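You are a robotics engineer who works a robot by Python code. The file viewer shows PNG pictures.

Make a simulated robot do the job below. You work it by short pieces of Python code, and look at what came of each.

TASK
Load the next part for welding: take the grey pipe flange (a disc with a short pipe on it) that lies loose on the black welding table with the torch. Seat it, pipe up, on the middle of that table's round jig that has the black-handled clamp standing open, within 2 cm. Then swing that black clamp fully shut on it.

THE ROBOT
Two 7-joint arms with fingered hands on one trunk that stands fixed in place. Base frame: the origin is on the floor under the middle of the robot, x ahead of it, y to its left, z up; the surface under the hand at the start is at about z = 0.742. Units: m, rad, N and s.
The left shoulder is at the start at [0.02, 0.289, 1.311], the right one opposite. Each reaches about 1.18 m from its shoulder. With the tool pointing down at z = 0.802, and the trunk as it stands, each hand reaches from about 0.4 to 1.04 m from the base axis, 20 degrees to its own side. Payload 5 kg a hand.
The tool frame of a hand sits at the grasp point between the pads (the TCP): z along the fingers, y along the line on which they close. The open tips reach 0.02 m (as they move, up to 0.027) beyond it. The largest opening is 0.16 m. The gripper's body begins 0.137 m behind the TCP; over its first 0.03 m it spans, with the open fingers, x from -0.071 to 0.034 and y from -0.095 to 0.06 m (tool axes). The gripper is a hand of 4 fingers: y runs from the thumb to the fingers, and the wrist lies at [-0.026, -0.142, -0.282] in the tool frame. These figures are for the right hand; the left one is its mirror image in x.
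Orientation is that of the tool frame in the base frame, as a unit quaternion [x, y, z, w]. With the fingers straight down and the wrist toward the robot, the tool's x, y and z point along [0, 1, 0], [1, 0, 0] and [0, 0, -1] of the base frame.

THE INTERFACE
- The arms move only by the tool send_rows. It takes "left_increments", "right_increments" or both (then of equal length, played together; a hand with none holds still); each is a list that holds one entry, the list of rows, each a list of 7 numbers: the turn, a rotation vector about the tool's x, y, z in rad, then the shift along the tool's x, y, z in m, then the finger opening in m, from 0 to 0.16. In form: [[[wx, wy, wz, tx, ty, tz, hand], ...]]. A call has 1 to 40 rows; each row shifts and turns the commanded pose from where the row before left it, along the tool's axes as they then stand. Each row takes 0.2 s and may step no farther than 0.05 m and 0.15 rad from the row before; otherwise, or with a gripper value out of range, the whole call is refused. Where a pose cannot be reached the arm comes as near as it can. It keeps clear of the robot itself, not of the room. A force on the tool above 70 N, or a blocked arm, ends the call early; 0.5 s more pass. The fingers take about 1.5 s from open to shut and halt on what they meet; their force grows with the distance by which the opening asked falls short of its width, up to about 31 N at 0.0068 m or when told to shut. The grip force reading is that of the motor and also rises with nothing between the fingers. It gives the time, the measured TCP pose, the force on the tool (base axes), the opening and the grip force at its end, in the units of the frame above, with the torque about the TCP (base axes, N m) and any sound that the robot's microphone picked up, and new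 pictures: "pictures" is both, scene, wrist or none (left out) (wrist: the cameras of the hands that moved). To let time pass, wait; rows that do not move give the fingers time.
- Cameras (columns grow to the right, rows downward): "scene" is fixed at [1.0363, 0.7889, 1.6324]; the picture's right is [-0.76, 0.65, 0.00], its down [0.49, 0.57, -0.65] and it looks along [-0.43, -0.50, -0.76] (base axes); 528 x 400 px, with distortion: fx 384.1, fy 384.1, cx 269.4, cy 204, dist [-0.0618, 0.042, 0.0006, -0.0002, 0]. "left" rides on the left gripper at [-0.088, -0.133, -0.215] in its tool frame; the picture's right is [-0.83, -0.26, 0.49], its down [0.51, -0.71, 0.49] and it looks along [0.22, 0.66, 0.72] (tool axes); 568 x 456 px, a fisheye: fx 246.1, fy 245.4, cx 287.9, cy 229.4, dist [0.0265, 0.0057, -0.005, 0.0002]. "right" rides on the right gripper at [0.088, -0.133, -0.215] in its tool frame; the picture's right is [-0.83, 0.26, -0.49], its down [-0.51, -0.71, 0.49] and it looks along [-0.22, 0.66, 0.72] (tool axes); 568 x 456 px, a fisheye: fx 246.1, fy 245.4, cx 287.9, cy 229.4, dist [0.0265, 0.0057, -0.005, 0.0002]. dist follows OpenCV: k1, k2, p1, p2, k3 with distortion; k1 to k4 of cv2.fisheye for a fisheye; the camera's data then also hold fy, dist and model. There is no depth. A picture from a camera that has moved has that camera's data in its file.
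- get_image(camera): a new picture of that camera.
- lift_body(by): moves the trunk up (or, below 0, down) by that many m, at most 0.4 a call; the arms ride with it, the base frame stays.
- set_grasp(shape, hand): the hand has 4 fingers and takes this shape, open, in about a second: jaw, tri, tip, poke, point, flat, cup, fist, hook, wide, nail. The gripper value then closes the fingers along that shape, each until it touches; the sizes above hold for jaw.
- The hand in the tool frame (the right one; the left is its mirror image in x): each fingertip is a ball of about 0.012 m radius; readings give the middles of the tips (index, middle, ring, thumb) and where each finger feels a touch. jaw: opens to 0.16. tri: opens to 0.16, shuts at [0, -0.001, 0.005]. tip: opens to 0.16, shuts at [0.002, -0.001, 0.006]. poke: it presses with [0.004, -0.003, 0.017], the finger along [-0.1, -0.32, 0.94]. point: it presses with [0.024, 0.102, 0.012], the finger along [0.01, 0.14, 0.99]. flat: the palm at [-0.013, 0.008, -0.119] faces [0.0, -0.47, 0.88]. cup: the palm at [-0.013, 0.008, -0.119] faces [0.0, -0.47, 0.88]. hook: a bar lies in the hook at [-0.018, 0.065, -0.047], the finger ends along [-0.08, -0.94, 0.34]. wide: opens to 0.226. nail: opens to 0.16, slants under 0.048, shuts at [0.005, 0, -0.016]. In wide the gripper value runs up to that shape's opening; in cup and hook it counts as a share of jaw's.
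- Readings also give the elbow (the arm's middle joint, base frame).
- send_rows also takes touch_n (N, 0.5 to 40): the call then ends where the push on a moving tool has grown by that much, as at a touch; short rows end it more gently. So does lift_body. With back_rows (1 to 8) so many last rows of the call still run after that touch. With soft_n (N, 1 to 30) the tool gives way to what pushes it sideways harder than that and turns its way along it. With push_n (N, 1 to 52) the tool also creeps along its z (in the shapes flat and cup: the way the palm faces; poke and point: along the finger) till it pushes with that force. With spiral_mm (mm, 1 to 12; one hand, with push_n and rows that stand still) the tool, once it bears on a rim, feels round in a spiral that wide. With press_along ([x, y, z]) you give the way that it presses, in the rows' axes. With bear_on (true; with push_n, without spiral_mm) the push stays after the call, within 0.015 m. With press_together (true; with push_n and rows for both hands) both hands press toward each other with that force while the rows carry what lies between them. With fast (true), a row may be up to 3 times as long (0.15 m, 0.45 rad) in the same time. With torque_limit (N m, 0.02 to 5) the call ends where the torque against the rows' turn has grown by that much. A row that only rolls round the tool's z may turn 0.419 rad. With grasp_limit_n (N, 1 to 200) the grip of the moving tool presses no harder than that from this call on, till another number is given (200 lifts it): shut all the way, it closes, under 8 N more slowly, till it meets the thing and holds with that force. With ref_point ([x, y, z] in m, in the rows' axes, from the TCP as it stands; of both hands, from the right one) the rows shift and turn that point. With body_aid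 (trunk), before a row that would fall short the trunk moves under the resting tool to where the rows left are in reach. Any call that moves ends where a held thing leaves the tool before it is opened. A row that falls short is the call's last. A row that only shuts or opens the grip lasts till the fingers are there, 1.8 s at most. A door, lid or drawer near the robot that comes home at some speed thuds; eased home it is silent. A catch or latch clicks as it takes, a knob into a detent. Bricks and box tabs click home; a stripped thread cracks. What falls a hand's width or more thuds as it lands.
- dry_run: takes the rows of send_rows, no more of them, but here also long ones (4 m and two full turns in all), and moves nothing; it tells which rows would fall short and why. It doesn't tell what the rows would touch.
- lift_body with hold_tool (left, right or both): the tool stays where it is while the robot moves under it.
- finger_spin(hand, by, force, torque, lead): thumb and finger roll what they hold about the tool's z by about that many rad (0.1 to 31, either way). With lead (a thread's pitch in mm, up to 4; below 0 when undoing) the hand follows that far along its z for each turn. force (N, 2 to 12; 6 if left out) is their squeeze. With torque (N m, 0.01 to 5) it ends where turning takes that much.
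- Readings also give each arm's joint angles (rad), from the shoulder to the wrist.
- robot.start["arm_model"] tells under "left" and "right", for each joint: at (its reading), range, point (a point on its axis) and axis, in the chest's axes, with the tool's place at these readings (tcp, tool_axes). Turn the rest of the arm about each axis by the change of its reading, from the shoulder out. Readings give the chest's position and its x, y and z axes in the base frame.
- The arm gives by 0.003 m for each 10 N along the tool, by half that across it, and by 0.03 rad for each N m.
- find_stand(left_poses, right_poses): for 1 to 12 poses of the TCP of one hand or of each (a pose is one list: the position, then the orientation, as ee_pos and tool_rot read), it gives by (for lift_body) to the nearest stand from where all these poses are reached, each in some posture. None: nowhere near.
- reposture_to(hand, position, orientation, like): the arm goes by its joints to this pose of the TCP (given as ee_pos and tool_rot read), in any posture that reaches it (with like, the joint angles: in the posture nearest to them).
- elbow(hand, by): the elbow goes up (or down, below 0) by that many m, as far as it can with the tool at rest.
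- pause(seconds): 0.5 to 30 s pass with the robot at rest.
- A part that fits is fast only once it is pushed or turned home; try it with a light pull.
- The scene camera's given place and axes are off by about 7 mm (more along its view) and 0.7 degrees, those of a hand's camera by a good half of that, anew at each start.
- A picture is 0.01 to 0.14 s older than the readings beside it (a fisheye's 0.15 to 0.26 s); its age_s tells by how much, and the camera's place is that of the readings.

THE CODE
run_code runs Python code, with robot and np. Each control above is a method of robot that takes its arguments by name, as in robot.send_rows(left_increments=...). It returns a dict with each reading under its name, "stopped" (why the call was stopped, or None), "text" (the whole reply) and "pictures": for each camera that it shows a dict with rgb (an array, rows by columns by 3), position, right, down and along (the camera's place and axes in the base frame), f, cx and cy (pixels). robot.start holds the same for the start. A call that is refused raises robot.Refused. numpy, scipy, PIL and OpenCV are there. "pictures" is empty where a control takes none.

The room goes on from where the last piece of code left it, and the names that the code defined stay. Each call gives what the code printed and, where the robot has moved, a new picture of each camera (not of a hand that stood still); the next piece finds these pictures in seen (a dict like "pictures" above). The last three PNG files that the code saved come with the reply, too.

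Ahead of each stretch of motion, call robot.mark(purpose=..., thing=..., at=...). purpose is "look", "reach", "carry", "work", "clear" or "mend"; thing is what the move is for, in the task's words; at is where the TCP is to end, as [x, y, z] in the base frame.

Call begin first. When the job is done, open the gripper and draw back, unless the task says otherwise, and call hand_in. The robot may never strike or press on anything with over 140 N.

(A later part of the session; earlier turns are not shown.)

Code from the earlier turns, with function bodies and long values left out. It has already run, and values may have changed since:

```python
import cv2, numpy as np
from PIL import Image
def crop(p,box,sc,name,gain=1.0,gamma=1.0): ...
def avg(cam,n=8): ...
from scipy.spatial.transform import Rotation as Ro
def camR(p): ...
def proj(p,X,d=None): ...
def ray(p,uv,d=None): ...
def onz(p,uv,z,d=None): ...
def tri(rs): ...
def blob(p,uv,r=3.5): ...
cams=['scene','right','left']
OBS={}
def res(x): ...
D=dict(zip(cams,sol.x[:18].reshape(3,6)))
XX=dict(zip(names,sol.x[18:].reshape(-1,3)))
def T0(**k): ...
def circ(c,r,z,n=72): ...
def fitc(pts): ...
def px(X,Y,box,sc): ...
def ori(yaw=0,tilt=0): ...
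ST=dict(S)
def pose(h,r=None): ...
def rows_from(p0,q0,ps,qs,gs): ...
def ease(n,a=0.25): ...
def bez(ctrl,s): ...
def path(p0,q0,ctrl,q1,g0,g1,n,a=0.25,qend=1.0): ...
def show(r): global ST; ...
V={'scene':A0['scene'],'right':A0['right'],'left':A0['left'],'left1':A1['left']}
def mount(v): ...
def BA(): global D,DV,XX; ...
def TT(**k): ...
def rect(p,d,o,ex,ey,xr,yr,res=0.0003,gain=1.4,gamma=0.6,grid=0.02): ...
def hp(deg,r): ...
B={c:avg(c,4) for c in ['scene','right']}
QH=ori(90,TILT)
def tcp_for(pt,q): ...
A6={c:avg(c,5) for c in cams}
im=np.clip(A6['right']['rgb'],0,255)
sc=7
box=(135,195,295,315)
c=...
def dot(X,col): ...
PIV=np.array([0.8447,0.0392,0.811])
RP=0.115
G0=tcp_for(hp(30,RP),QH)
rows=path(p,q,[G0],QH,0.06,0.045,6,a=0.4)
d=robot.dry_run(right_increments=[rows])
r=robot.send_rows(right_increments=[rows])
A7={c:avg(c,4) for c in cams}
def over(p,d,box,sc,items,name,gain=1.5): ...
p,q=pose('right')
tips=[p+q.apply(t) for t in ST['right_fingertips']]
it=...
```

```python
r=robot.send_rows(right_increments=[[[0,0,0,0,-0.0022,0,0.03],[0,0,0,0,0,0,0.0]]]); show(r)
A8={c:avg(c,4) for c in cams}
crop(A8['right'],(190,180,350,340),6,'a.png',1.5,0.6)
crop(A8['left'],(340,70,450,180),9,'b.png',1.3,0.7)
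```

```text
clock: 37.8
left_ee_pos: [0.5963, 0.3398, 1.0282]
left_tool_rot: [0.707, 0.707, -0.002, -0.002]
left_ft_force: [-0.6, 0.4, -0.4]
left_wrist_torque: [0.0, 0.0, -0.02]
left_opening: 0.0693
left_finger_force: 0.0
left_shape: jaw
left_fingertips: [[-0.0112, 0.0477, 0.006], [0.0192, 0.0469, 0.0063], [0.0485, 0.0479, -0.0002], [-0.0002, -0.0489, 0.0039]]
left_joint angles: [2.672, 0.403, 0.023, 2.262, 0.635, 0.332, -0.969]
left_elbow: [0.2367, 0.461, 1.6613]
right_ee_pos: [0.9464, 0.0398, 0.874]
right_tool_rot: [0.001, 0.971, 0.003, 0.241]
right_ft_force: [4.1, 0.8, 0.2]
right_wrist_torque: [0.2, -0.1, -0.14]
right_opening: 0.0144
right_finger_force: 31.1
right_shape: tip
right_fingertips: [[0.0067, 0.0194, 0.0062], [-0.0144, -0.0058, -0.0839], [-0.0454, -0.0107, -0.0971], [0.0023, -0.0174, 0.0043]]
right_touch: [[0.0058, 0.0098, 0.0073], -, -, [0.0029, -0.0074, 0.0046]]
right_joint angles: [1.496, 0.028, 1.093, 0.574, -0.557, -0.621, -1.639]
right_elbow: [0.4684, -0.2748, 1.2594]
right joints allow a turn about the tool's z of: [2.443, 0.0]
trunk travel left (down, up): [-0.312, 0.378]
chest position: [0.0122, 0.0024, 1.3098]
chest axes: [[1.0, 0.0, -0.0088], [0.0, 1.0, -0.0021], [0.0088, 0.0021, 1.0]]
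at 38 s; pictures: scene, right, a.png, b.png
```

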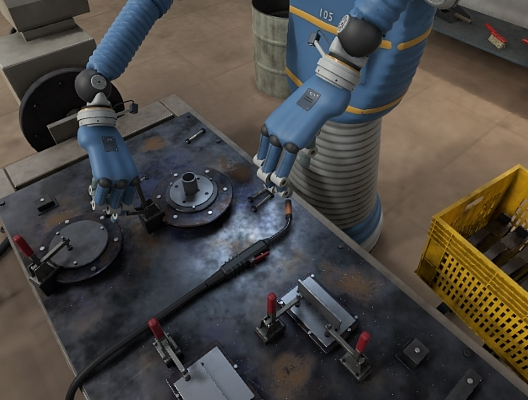

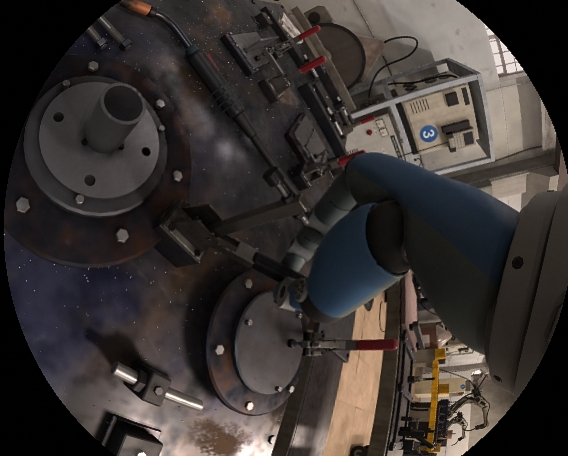

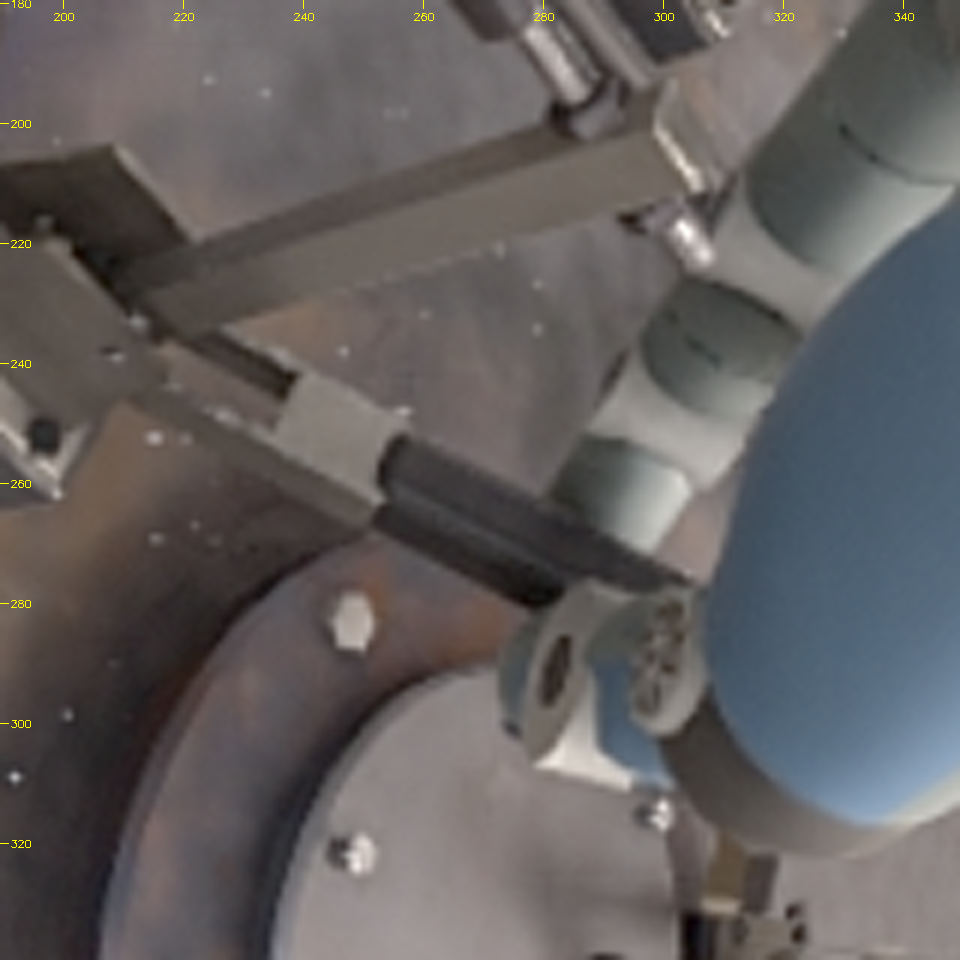

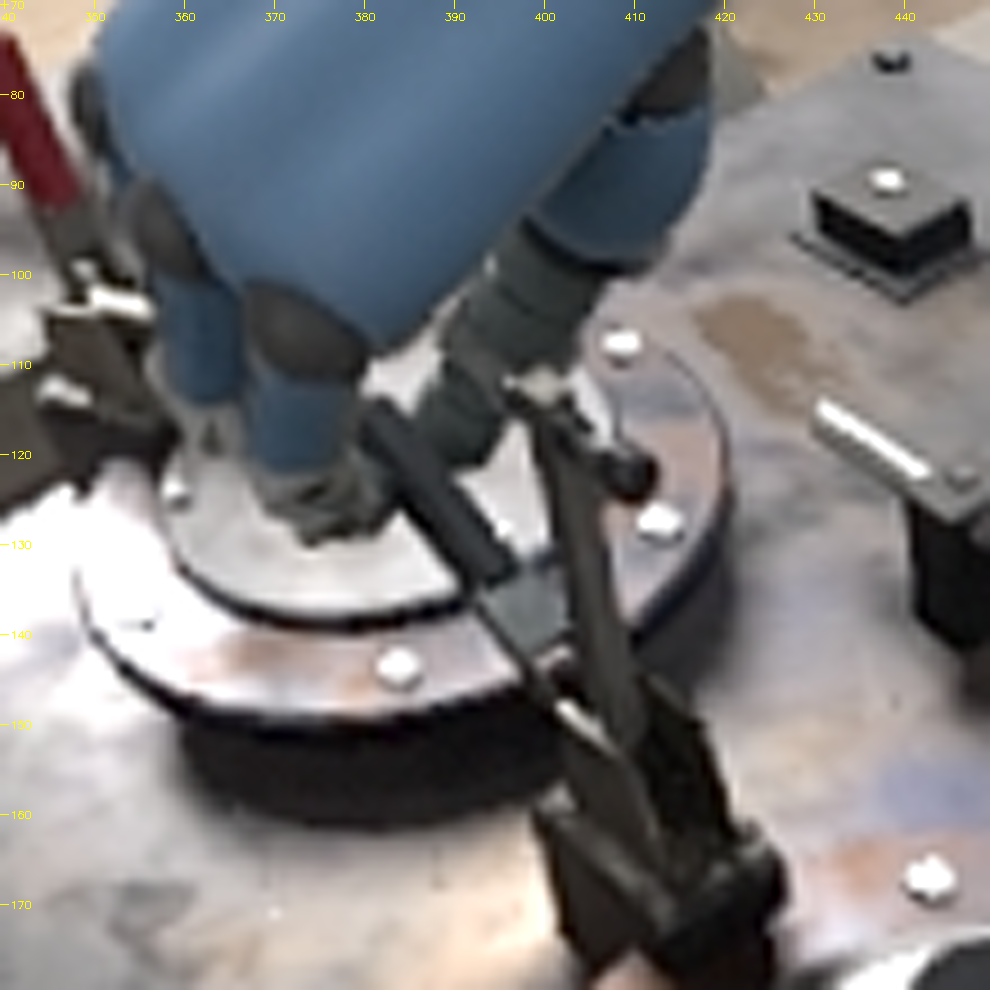

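```python
p,q=pose('right')
OFFP=np.array([0.0044,0.001,0.006])
c0=p+q.apply(OFFP); rel=c0-PIV; a0=np.degrees(np.arctan2(rel[2],rel[0])); r0=np.hypot(rel[0],rel[2]); print(c0,a0,r0)
Q0=q
def arc_pose(a,rr=None):
    Q=Ro.from_euler('y',-(a-a0)*0.5,degrees=True)*Q0
    pt=hp(a,rr or r0); pt[1]=c0[1]
    return pt-Q.apply(OFFP),Q
robot.mark(purpose='work',thing='black clamp',at=arc_pose(90)[0].round(3).tolist())
angs=a0+(72-a0)*ease(12,0.25)
PP=[arc_pose(a,r0-0.001*min(1,(a-a0)/15)) for a in angs]
rows=rows_from(p,q,[x[0] for x in PP],[x[1] for x in PP],[0]*len(PP))
PP2=[arc_pose(a) for a in (80,90,94)]
d=robot.dry_run(right_increments=[rows+rows_from(*PP[-1],[x[0] for x in PP2],[x[1] for x in PP2],[0]*3)]); print(d['text'])
if 'every row is in reach' in d['text']:
    r=robot.send_rows(right_increments=[rows]); show(r)
    A9={c:avg(c,4) for c in cams}
    crop(A9['right'],(110,130,350,370),4,'a.png',1.5,0.6)
    crop(A9['left'],(360,70,500,230),6,'b.png',1.3,0.7)
    Image.fromarray(rect(A9['scene'],DV['scene'],(0,0.039,0),(1,0,0),(0,0,1),(0.68,0.98),(0.77,1.0),0.0003)).save('c.png')
```

```text
[0.94531669 0.04084691 0.86664538] 28.94448989862185 0.11497881338447523
every row is in reach
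right fingertips at the last pose, as now bent (base frame): [[0.833, 0.058, 0.923], [0.765, 0.032, 0.986], [0.768, 0.028, 1.018], [0.833, 0.021, 0.928]]
clock: 40.5
left_ee_pos: [0.5963, 0.3398, 1.0281]
left_tool_rot: [0.707, 0.707, -0.002, -0.002]
left_ft_force: [-0.3, 0.1, -0.1]
left_wrist_torque: [0.0, 0.0, -0.01]
left_opening: 0.0693
left_finger_force: 0.1
left_shape: jaw
left_fingertips: [[-0.0112, 0.0477, 0.006], [0.0192, 0.0469, 0.0063], [0.0485, 0.0479, -0.0002], [-0.0002, -0.0489, 0.0039]]
left_joint angles: [2.67, 0.403, 0.023, 2.26, 0.637, 0.328, -0.969]
left_elbow: [0.2388, 0.4607, 1.6606]
right_ee_pos: [0.8753, 0.0386, 0.9249]
right_tool_rot: [-0.002, 0.907, 0.003, 0.422]
right_ft_force: [1.0, 2.1, -6.4]
right_wrist_torque: [0.04, -0.11, 0.01]
right_opening: 0.0134
right_finger_force: 30.9
right_shape: tip
right_fingertips: [[0.0026, 0.0188, 0.0069], [-0.0145, -0.004, -0.0918], [-0.0452, -0.0074, -0.1029], [0.0018, -0.0182, 0.0045]]
right_touch: [[0.0029, 0.0104, 0.0071], -, -, [0.0011, -0.0078, 0.0036]]
right_joint angles: [1.855, 0.141, 0.635, 1.426, -0.583, 0.267, -1.447]
right_elbow: [0.4542, -0.3341, 1.4087]
right joints allow a turn about the tool's z of: [6.283, -3.142]
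trunk travel left (down, up): [-0.312, 0.378]
chest position: [0.0118, 0.0023, 1.3097]
chest axes: [[1.0, 0.0, -0.0085], [0.0, 1.0, -0.002], [0.0085, 0.002, 1.0]]
at 41 s; pictures: scene, right, a.png, b.png, c.png
```

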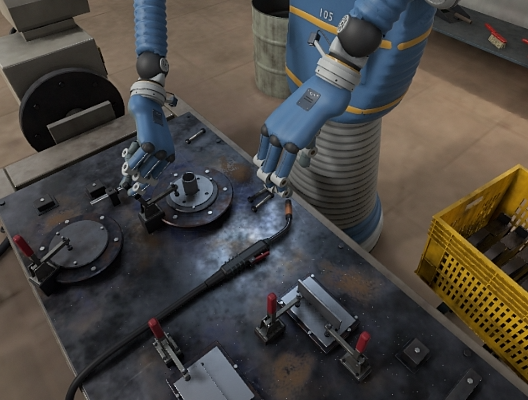

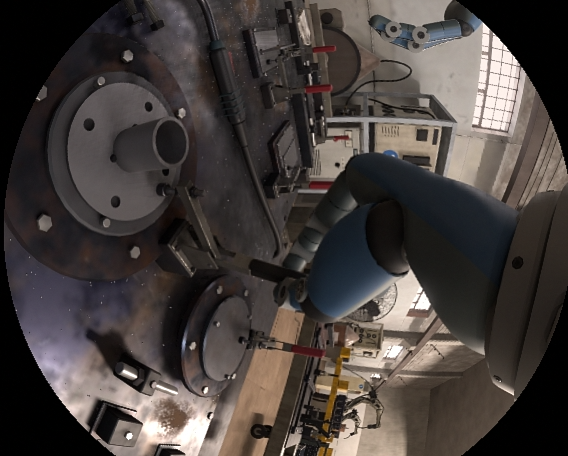

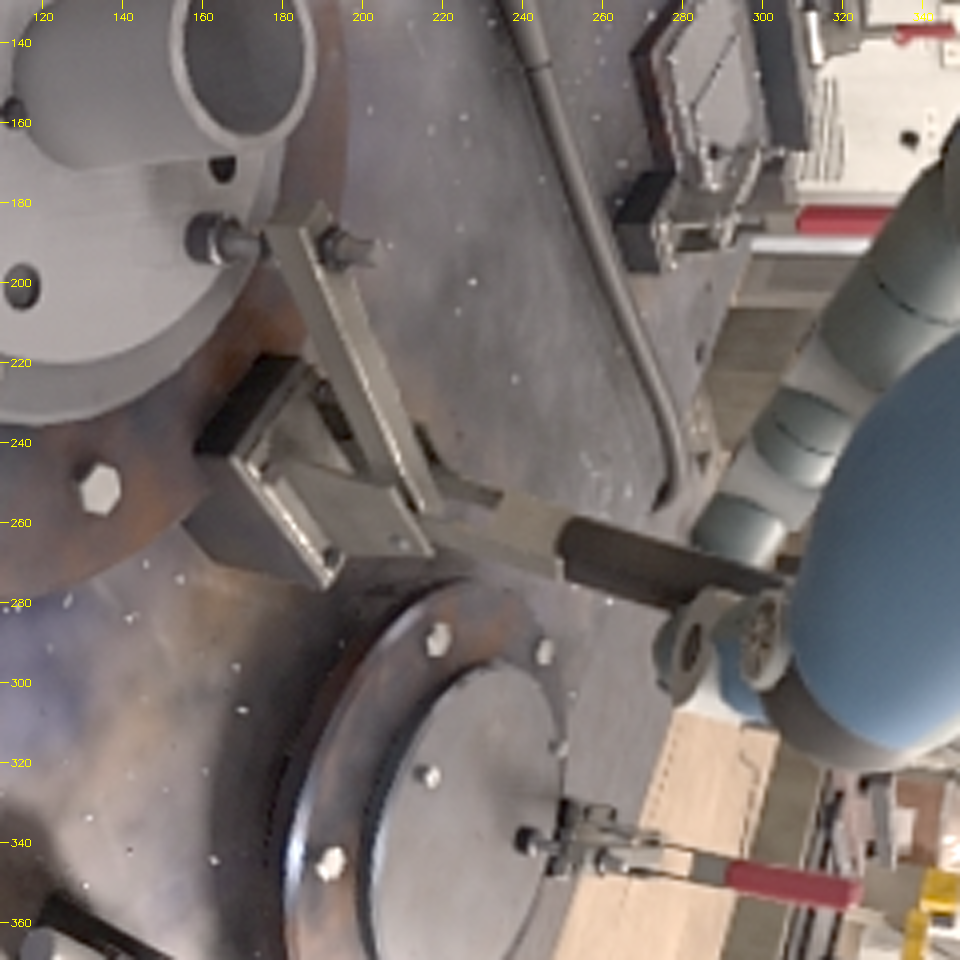

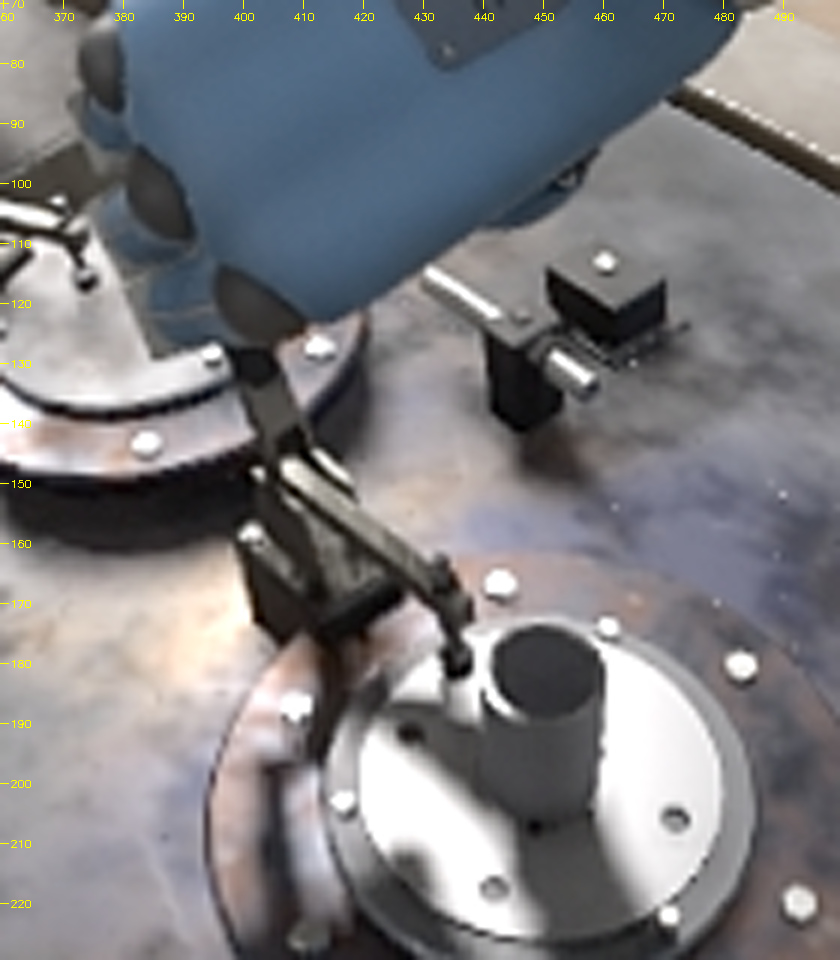

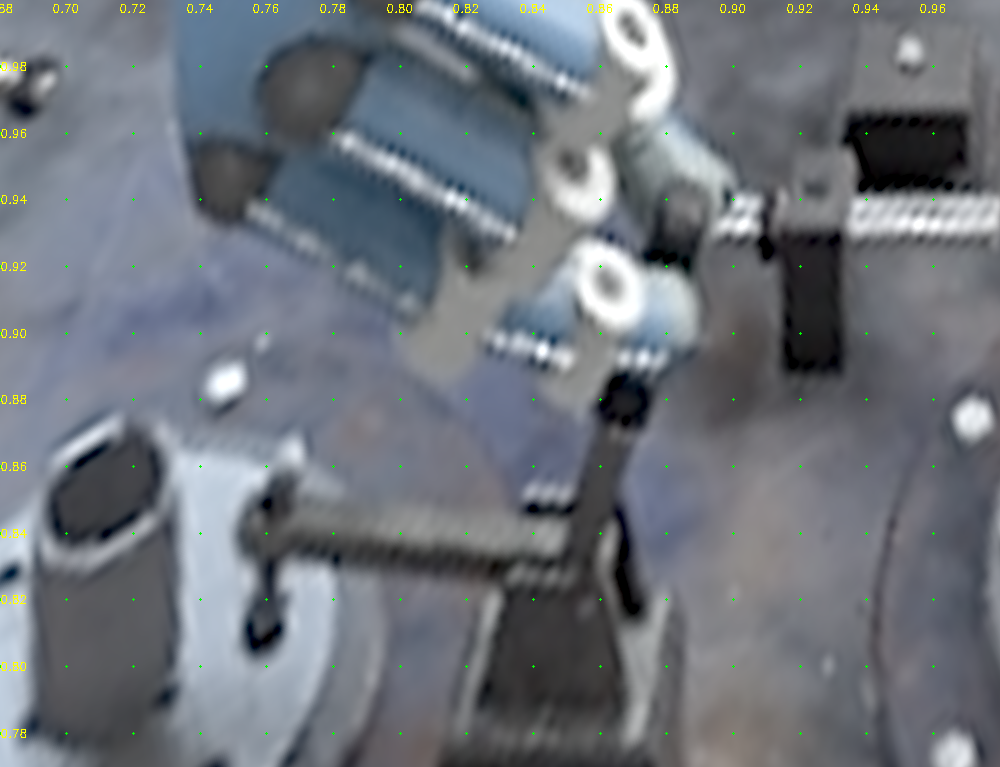

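```python
p,q=pose('right')
c=p+q.apply(OFFP); rel=c-PIV; a1=np.degrees(np.arctan2(rel[2],rel[0])); r1=np.hypot(rel[0],rel[2]); print(c,a1,r1)
angs=np.linspace(a1,92,10)[1:]
PP=[arc_pose(a,r1-0.0015*min(1,(a-a1)/6)) for a in angs]
dp=p-arc_pose(a1,r1)[0]; print(dp)
rows=rows_from(p,q,[x[0]+dp for x in PP],[x[1] for x in PP],[0]*len(PP))
r=robot.send_rows(right_increments=[rows],touch_n=25); show(r)
p,q=pose('right'); c=p+q.apply(OFFP); rel=c-PIV; print(c,np.degrees(np.arctan2(rel[2],rel[0])),np.hypot(rel[0],rel[2]))
A10={c:avg(c,4) for c in cams}
crop(A10['right'],(110,130,350,370),4,'a.png',1.5,0.6)
Image.fromarray(rect(A10['right'],DV['right6'],(0,0.039,0),(1,0,0),(0,0,1),(0.68,0.92),(0.77,0.97),0.00025)).save('b.png')
Image.fromarray(rect(A10['scene'],DV['scene'],(0,0.039,0),(1,0,0),(0,0,1),(0.68,0.92),(0.77,0.97),0.00025)).save('c.png')
```

```text
[0.8770494 0.0396379 0.9176735] 73.12974581241478 0.11147070838117669
[ 1.29406665e-05 -1.20000000e-03  4.44447753e-06]
clock: 42.8
left_ee_pos: [0.5962, 0.3405, 1.0287]
left_tool_rot: [0.707, 0.707, -0.002, -0.002]
left_ft_force: [0.7, -0.3, 0.7]
left_wrist_torque: [-0.01, -0.01, 0.0]
left_opening: 0.0693
left_finger_force: 0.1
left_shape: jaw
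left_fingertips: [[-0.0112, 0.0477, 0.006], [0.0192, 0.0469, 0.0063], [0.0485, 0.0479, -0.0002], [-0.0002, -0.0489, 0.0039]]
left_joint angles: [2.67, 0.408, 0.024, 2.265, 0.632, 0.337, -0.969]
left_elbow: [0.2375, 0.4653, 1.6617]
right_ee_pos: [0.8459, 0.0389, 0.9302]
right_tool_rot: [0.002, 0.868, 0.001, 0.497]
right_ft_force: [19.5, 4.6, -6.0]
right_wrist_torque: [0.07, -0.09, 0.02]
right_opening: 0.0131
right_finger_force: 30.7
right_shape: tip
right_fingertips: [[0.0026, 0.0188, 0.0069], [-0.0145, -0.004, -0.0918], [-0.0452, -0.0074, -0.1029], [0.0018, -0.0182, 0.0045]]
right_touch: [[0.0026, 0.0112, 0.0066], -, -, [0.0007, -0.0067, 0.0047]]
right_joint angles: [1.908, 0.072, 0.503, 1.604, -0.494, 0.613, -1.534]
right_elbow: [0.451, -0.304, 1.4298]
right joints allow a turn about the tool's z of: [6.283, -3.84]
trunk travel left (down, up): [-0.312, 0.378]
chest position: [0.0139, 0.0035, 1.3113]
chest axes: [[0.9999, 0.0001, -0.01], [-0.0001, 1.0, -0.0025], [0.01, 0.0025, 0.9999]]
[0.84884975 0.03991812 0.92337194] 87.88510260002604 0.112448535799102
at 43 s; pictures: scene, right, a.png, b.png, c.png
```

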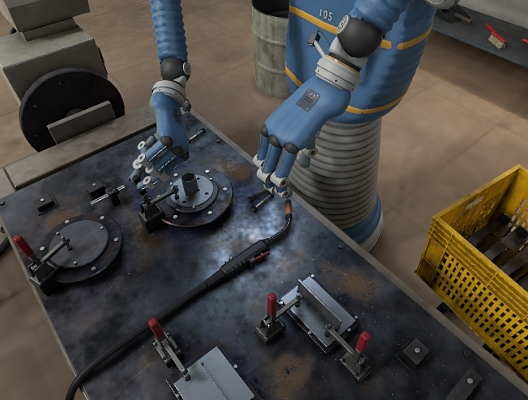

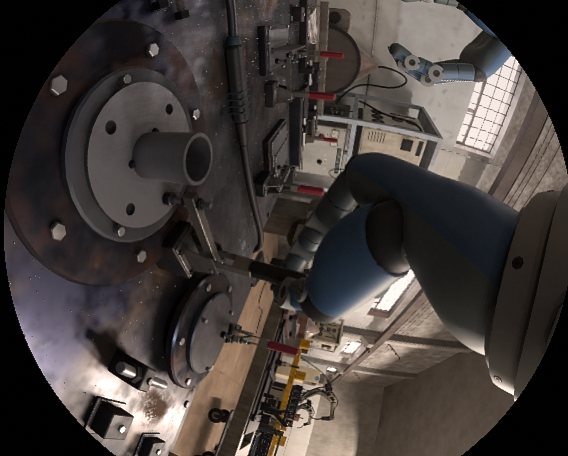

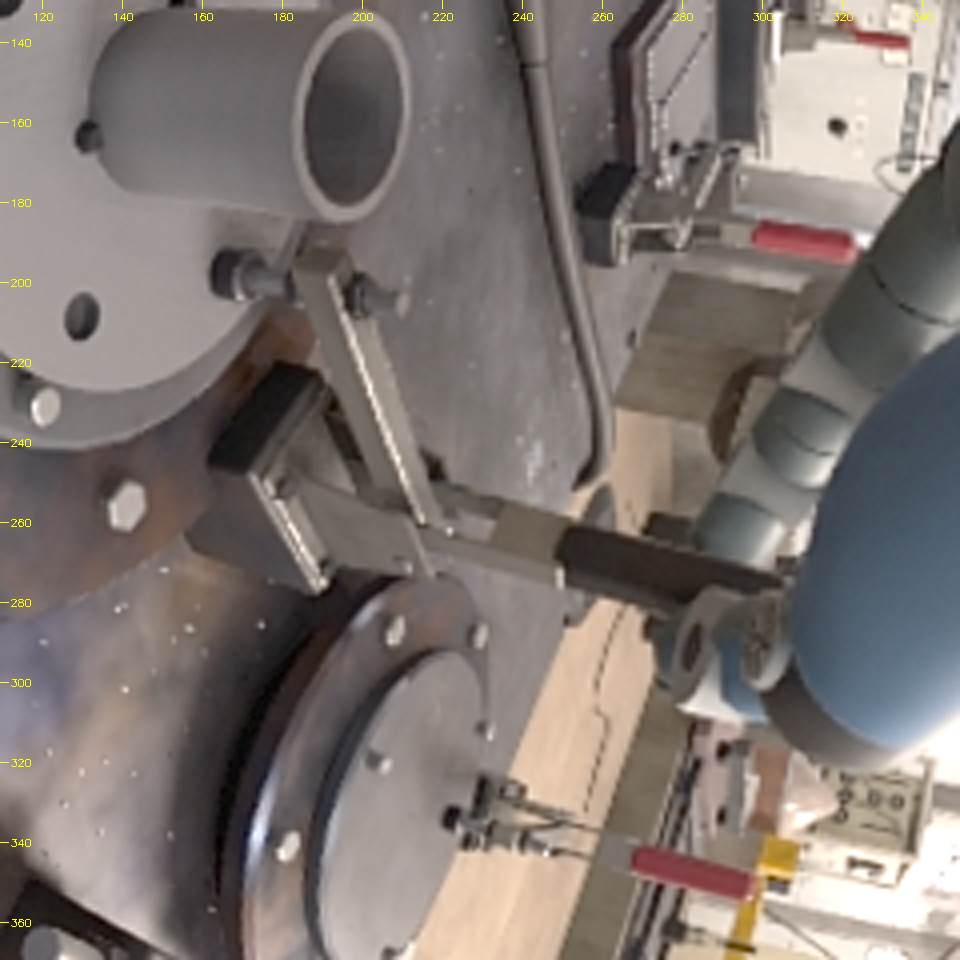

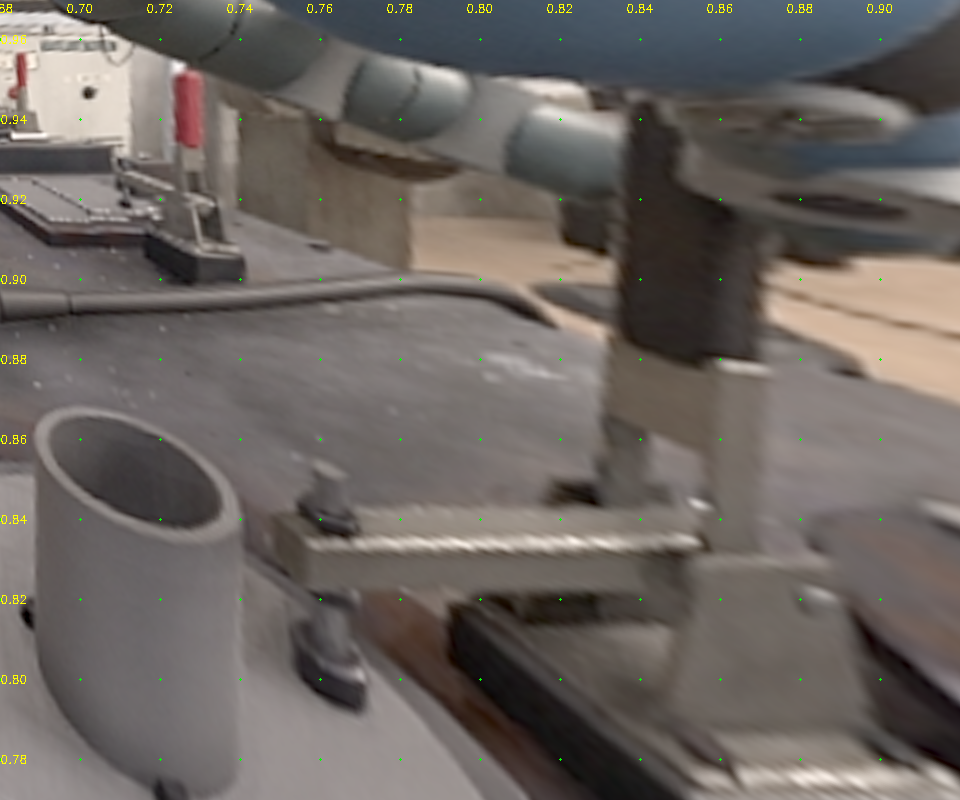

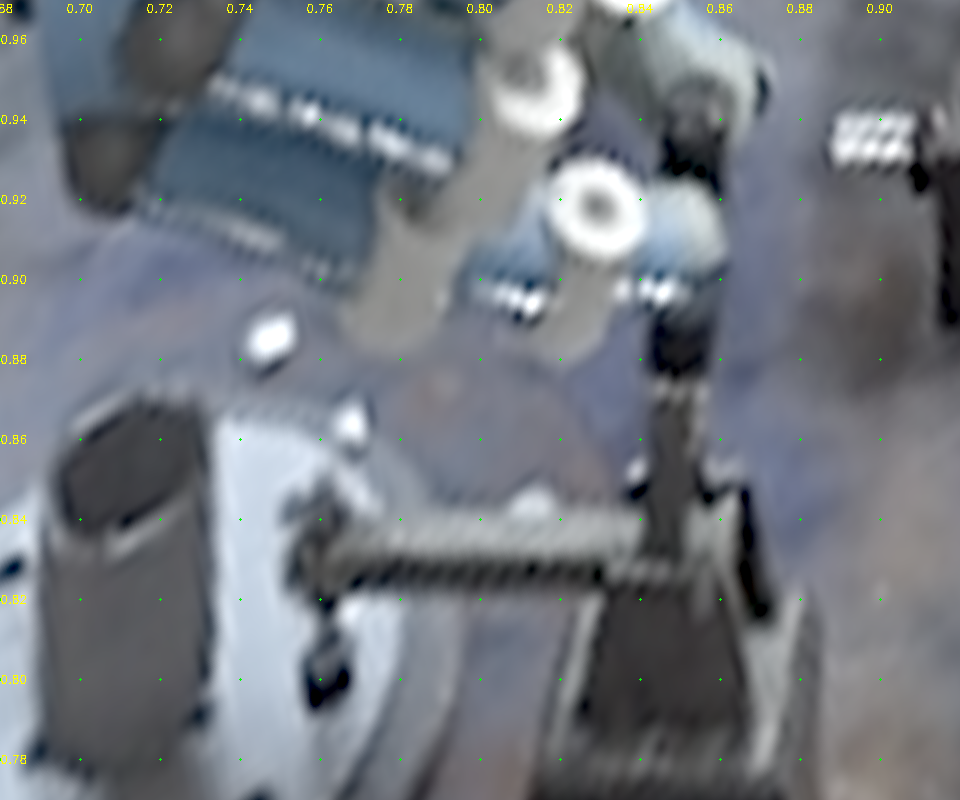

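```python
p,q=pose('right')
ps=[p+np.array([-0.003*i,-0.0003*min(i,2),-0.0004*min(i,3)]) for i in range(1,5)]
rows=rows_from(p,q,ps,[q]*4,[0]*4)
r=robot.send_rows(right_increments=[rows],touch_n=18); show(r)
p,q=pose('right'); c=p+q.apply(OFFP); rel=c-PIV; print(c,np.degrees(np.arctan2(rel[2],rel[0])),np.hypot(rel[0],rel[2]))
A11={c:avg(c,4) for c in cams}
crop(A11['right'],(110,130,350,370),4,'a.png',1.5,0.6)
Image.fromarray(rect(A11['right'],DV['right6'],(0,0.039,0),(1,0,0),(0,0,1),(0.68,0.92),(0.77,0.97),0.00025)).save('b.png')
Image.fromarray(rect(A11['scene'],DV['scene'],(0,0.039,0),(1,0,0),(0,0,1),(0.68,0.92),(0.77,0.97),0.00025)).save('c.png')
```

```text
clock: 44.4
left_ee_pos: [0.598, 0.3398, 1.0288]
left_tool_rot: [0.707, 0.707, -0.002, -0.002]
left_ft_force: [-0.8, -0.3, 0.2]
left_wrist_torque: [-0.03, -0.05, 0.0]
left_opening: 0.0693
left_finger_force: 0.0
left_shape: jaw
left_fingertips: [[-0.0112, 0.0477, 0.006], [0.0192, 0.0469, 0.0063], [0.0485, 0.0479, -0.0002], [-0.0002, -0.0489, 0.0039]]
left_joint angles: [2.665, 0.405, 0.024, 2.257, 0.635, 0.33, -0.969]
left_elbow: [0.2377, 0.4644, 1.6605]
right_ee_pos: [0.8257, 0.0378, 0.9292]
right_tool_rot: [0.0, 0.87, 0.001, 0.493]
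right_ft_force: [-0.1, 0.2, -0.2]
right_wrist_torque: [0.04, 0.01, 0.0]
right_opening: 0.0003
right_finger_force: 1.1
right_shape: tip
right_fingertips: [[0.0027, 0.0142, 0.0074], [-0.015, -0.0058, -0.0745], [-0.0454, -0.0118, -0.0869], [-0.0005, -0.0128, 0.0051]]
right_joint angles: [1.929, 0.068, 0.49, 1.658, -0.471, 0.642, -1.546]
right_elbow: [0.4493, -0.3022, 1.44]
right joints allow a turn about the tool's z of: [6.283, -3.84]
trunk travel left (down, up): [-0.314, 0.376]
chest position: [0.0107, 0.0029, 1.3109]
chest axes: [[1.0, 0.0, -0.0079], [0.0, 1.0, -0.0019], [0.0079, 0.0019, 1.0]]
stopped in row 4 (right hand): the held thing left the tool; the commanded pose is now the measured one
[0.82858513 0.03881478 0.92234389] 98.23527035384939 0.11250400310025756
at 44 s; pictures: scene, right, a.png, b.png, c.png
```

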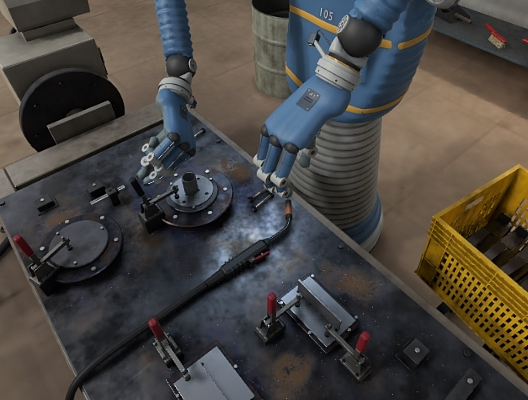

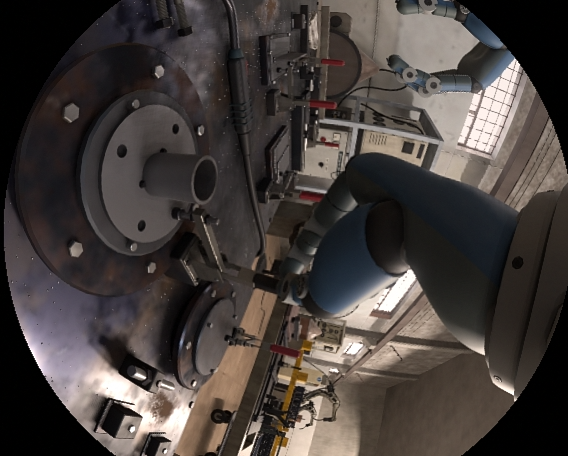

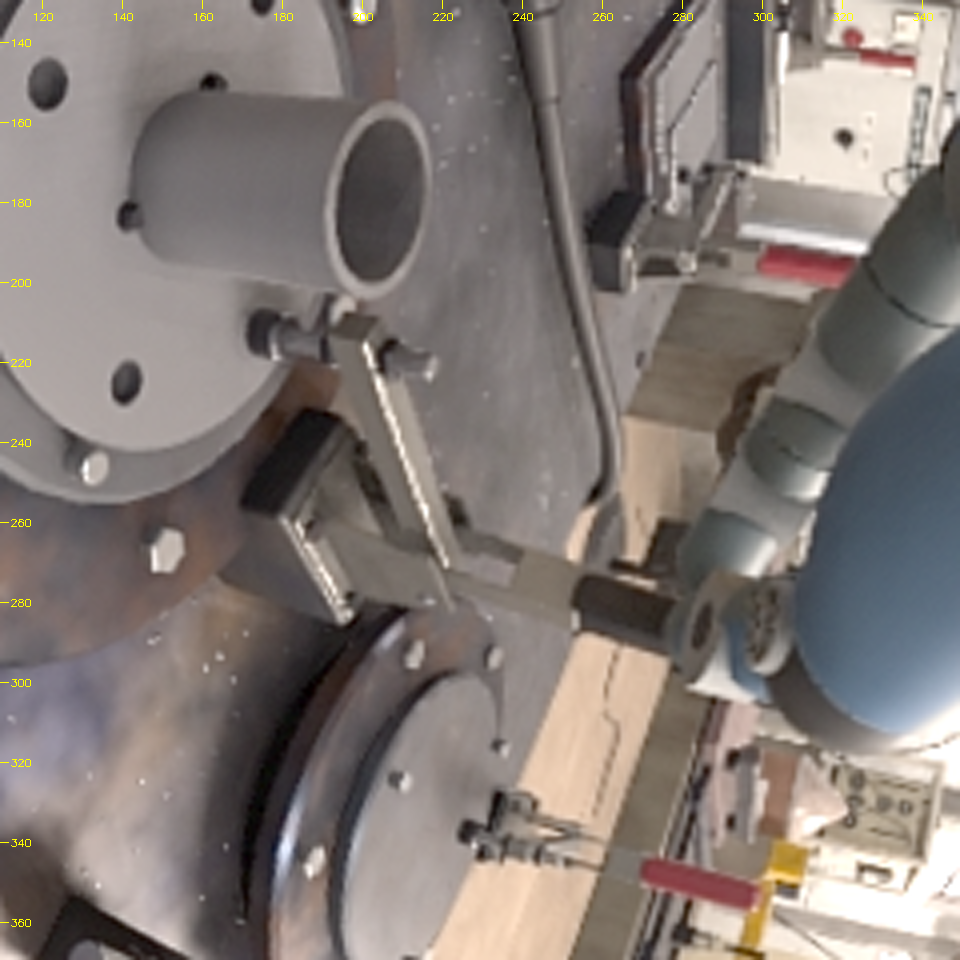

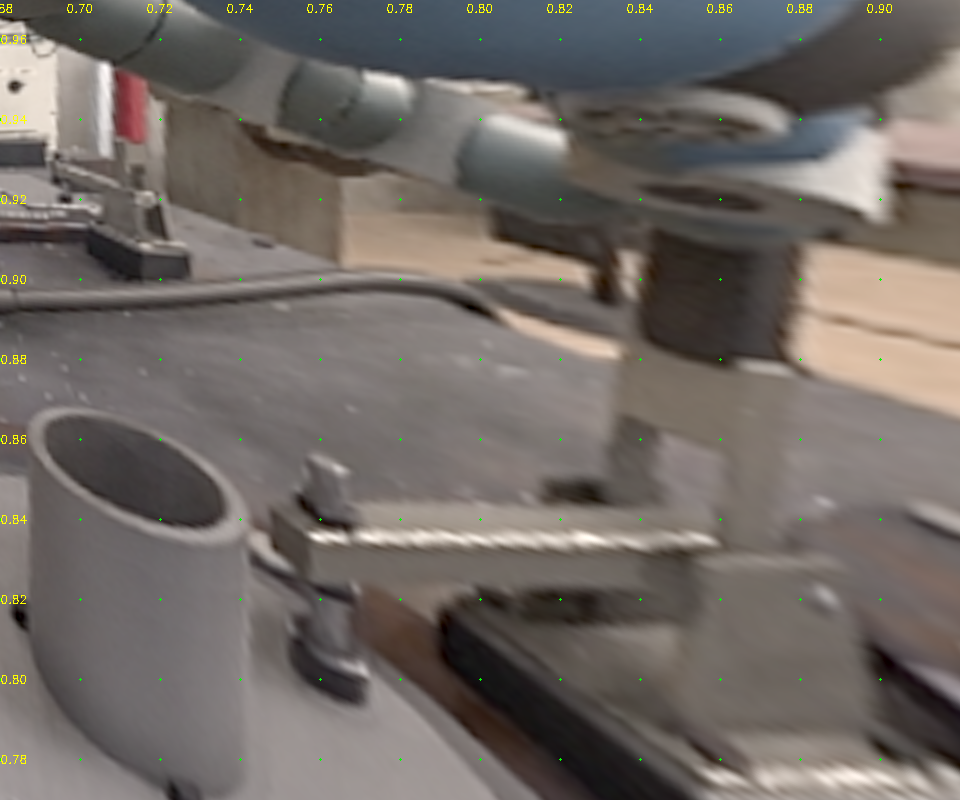

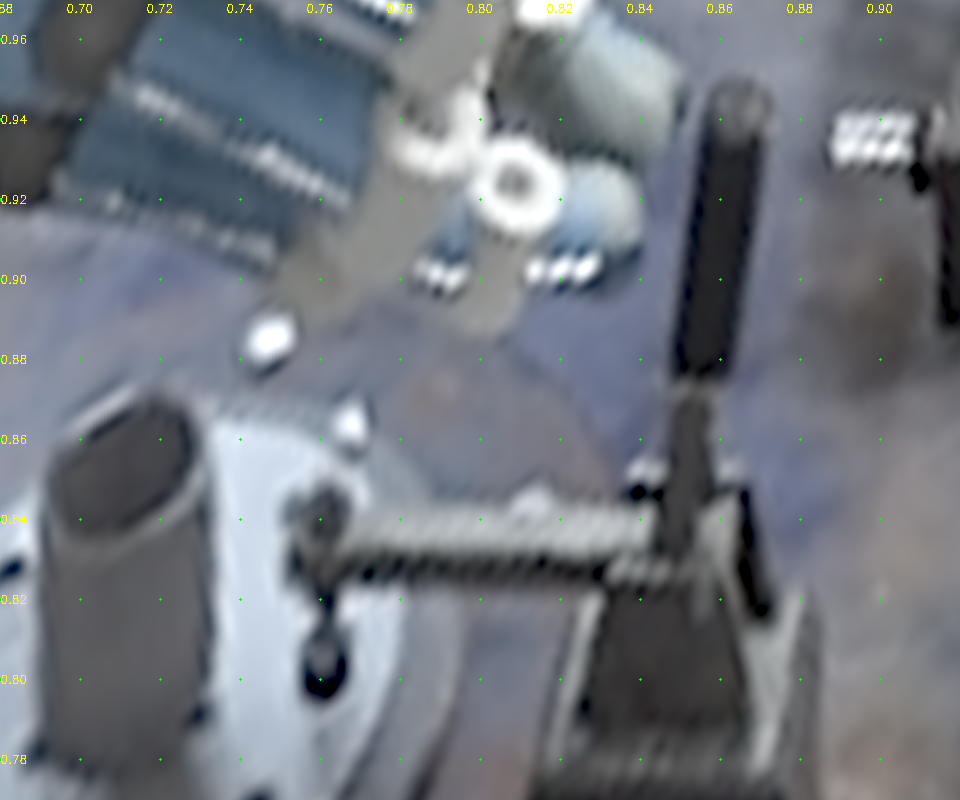

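```python
def in_tool(pic,d,uv,p,q,xt):
    c,v=ray(pic,uv,d); ct=q.inv().apply(c-p); vt=q.inv().apply(v); return (ct+vt*(xt-ct[0])/vt[0]).round(4)
pB=np.array([0.7769,-0.2166,1.0471]); qB=Ro.from_quat([0.708,0.706,-0.002,0.0])
for n,uv,xt in [('iMCP',(78,56),0.015),('iPIP',(78.5,84),0.018),('iDIP',(78.7,97.5),0.014),('itip',(77.5,103.5),0.001),('mPIP',(84,80),-0.005),('mDIP',(100,73.8),-0.005),('mtip',(98,62),-0.0157),('tIP',(135.3,71.8),0.012),('ttip',(138.5,79),0.0)]:
    print(n,in_tool(B['scene'],DV['scene'],uv,pB,qB,xt))
p,q=pose('right')
print(q.as_matrix().round(3))
crop(A11['scene'],(115,115,205,225),10,'a.png',1.3,0.7)
crop(A11['left'],(375,70,475,180),10,'b.png',1.4,0.6)
crop(A11['right'],(240,200,340,330),8,'c.png',1.3,0.7)
```

```text
iMCP [ 0.015   0.0475 -0.1242]
iPIP [ 0.018   0.0733 -0.0569]
iDIP [ 0.014   0.0857 -0.0194]
itip [0.001  0.0926 0.0031]
mPIP [-0.005   0.0519 -0.0494]
mDIP [-0.005   0.0064 -0.0499]
mtip [-0.0157 -0.002  -0.0771]
tIP [ 0.012  -0.0846 -0.0281]
ttip [ 0.     -0.0919  0.0032]
[[-0.514 -0.001  0.858]
 [ 0.001  1.     0.002]
 [-0.858  0.002 -0.514]]
at 44 s; pictures: a.png, b.png, c.png
```

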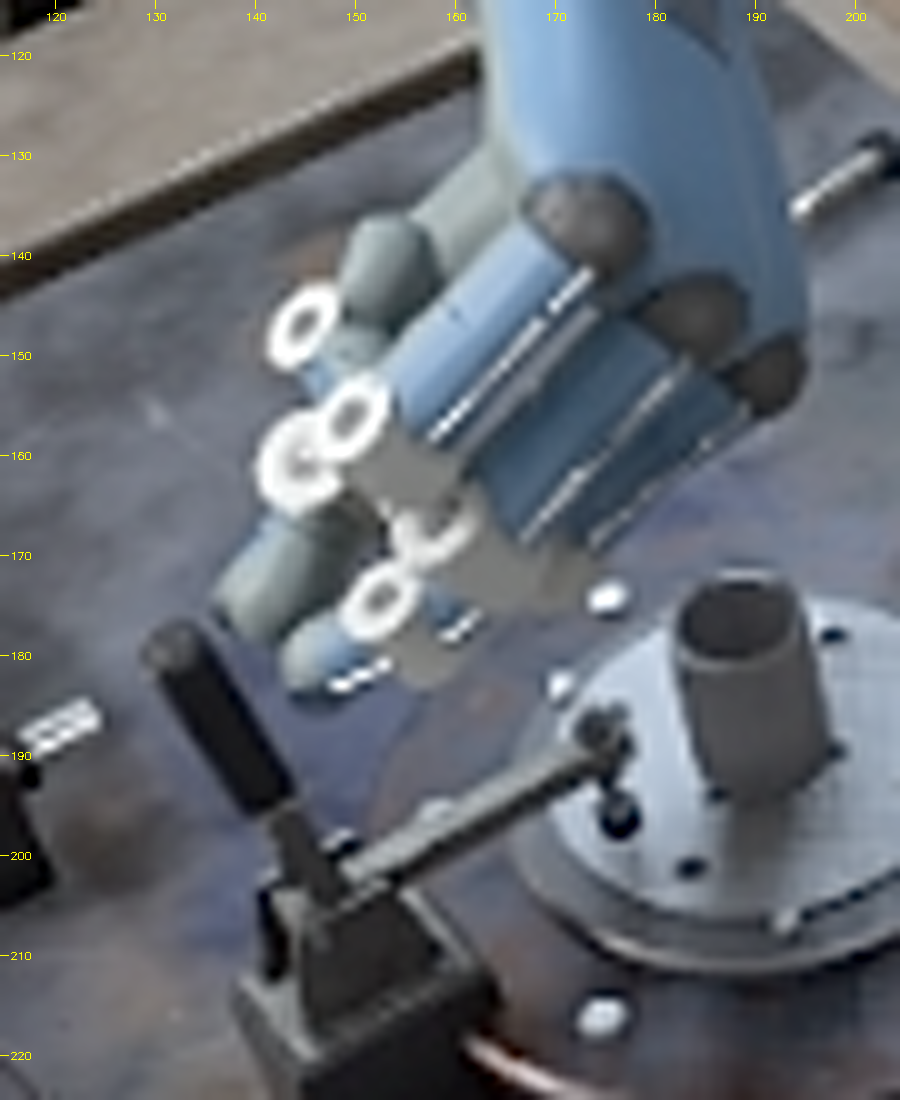

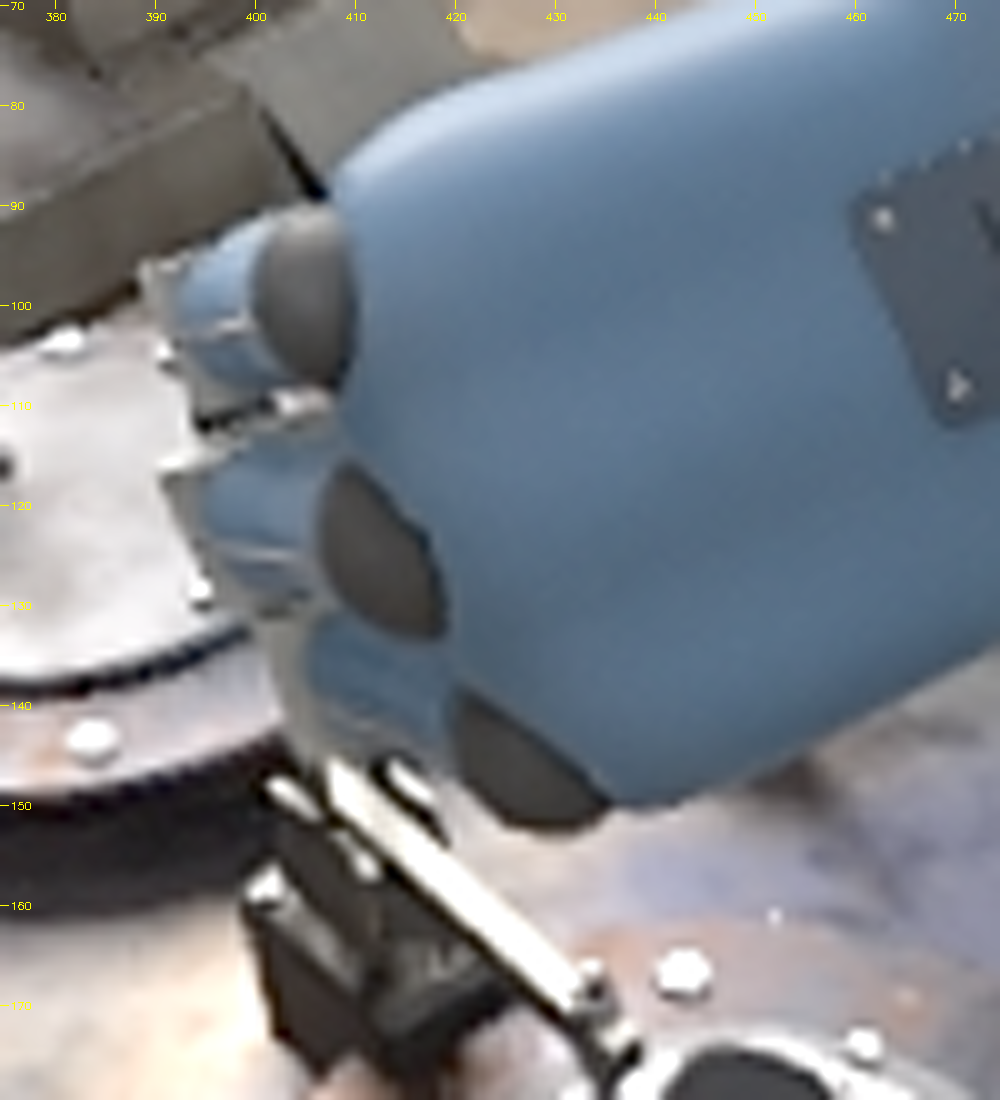

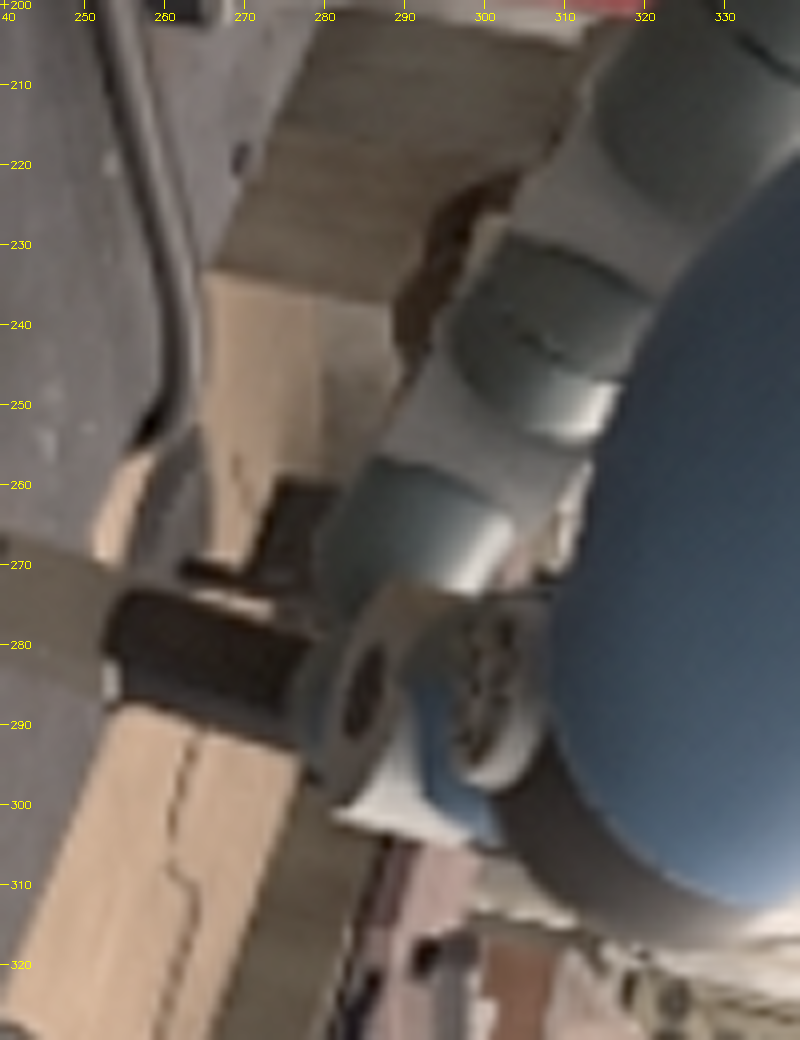

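```python
p,q=pose('right')
for n,uv,xt in [('iPIP',(157.3,166.3),-0.006),('iDIP',(152.4,174.5),-0.009),('itip',(146.5,180),0.0027),('tIP',(144.5,161),-0.013),('ttip',(140.5,173.5),0.0),('rPIP',(149.5,156),-0.059),('rDIP',(144.7,147),-0.058)]:
    print(n,in_tool(A11['scene'],DV['scene'],uv,p,q,xt))
print('tIP from hand cam',in_tool(A11['right'],DV['right6'],(285,286.5),p,q,0.0125))
print('handle top',in_tool(A11['scene'],DV['scene'],(131.8,179.3),np.zeros(3),Ro.from_euler('z',90,degrees=True),0.039))
```

```text
iPIP [-0.006   0.015  -0.0398]
iDIP [-0.009   0.0237 -0.0164]
itip [0.0027 0.0078 0.0078]
tIP [-0.013  -0.0267 -0.0261]
ttip [ 0.     -0.0222  0.0076]
rPIP [-0.059   0.027  -0.0538]
rDIP [-0.058  -0.0084 -0.0605]
tIP from hand cam [ 0.0125 -0.0294 -0.0232]
handle top [ 0.039  -0.8645  0.9425]
at 44 s; pictures: none, as the robot has not moved
```

```python
p,q=pose('right')
G1=np.array([0.8784,0.039,0.925])
robot.mark(purpose='mend',thing='black clamp handle',at=G1.tolist())
rows=[[0,0,0,0,0,0,0.036]]+path(p,q,[G1],q,0.036,0.036,5,a=0.4)
r=robot.send_rows(right_increments=[rows]); show(r)
A12={c:avg(c,3) for c in ['scene','right']}
Image.fromarray(rect(A12['scene'],DV['scene'],(0,0.039,0),(1,0,0),(0,0,1),(0.72,0.94),(0.79,0.99),0.00025)).save('a.png')
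crop(A12['right'],(200,200,350,340),6,'b.png',1.3,0.7)
```

```text
max step 0.0176 0.0
clock: 47.5
left_ee_pos: [0.5958, 0.3395, 1.0293]
left_tool_rot: [0.707, 0.707, -0.002, -0.002]
left_ft_force: [-1.3, -0.5, -0.1]
left_wrist_torque: [-0.03, 0.0, -0.03]
left_opening: 0.0693
left_finger_force: 0.1
left_shape: jaw
left_fingertips: [[-0.0112, 0.0477, 0.006], [0.0192, 0.0469, 0.0063], [0.0485, 0.0479, -0.0002], [-0.0002, -0.0489, 0.0039]]
left_joint angles: [2.667, 0.405, 0.024, 2.26, 0.634, 0.333, -0.969]
left_elbow: [0.2372, 0.4633, 1.6611]
right_ee_pos: [0.8785, 0.0389, 0.9234]
right_tool_rot: [0.0, 0.87, 0.001, 0.493]
right_ft_force: [0.6, -0.1, 0.1]
right_wrist_torque: [0.01, -0.03, 0.01]
right_opening: 0.0353
right_finger_force: 0.1
right_shape: tip
right_fingertips: [[0.0016, 0.0297, 0.0061], [-0.0158, -0.0061, -0.073], [-0.0454, -0.0118, -0.0869], [0.0005, -0.0305, 0.005]]
right_joint angles: [1.864, 0.068, 0.517, 1.48, -0.565, 0.524, -1.471]
right_elbow: [0.4569, -0.3039, 1.4126]
right joints allow a turn about the tool's z of: [6.283, -3.665]
trunk travel left (down, up): [-0.314, 0.376]
chest position: [0.0106, 0.0029, 1.3109]
chest axes: [[1.0, 0.0, -0.0078], [0.0, 1.0, -0.0019], [0.0078, 0.0019, 1.0]]
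at 48 s; pictures: scene, right, a.png, b.png
```

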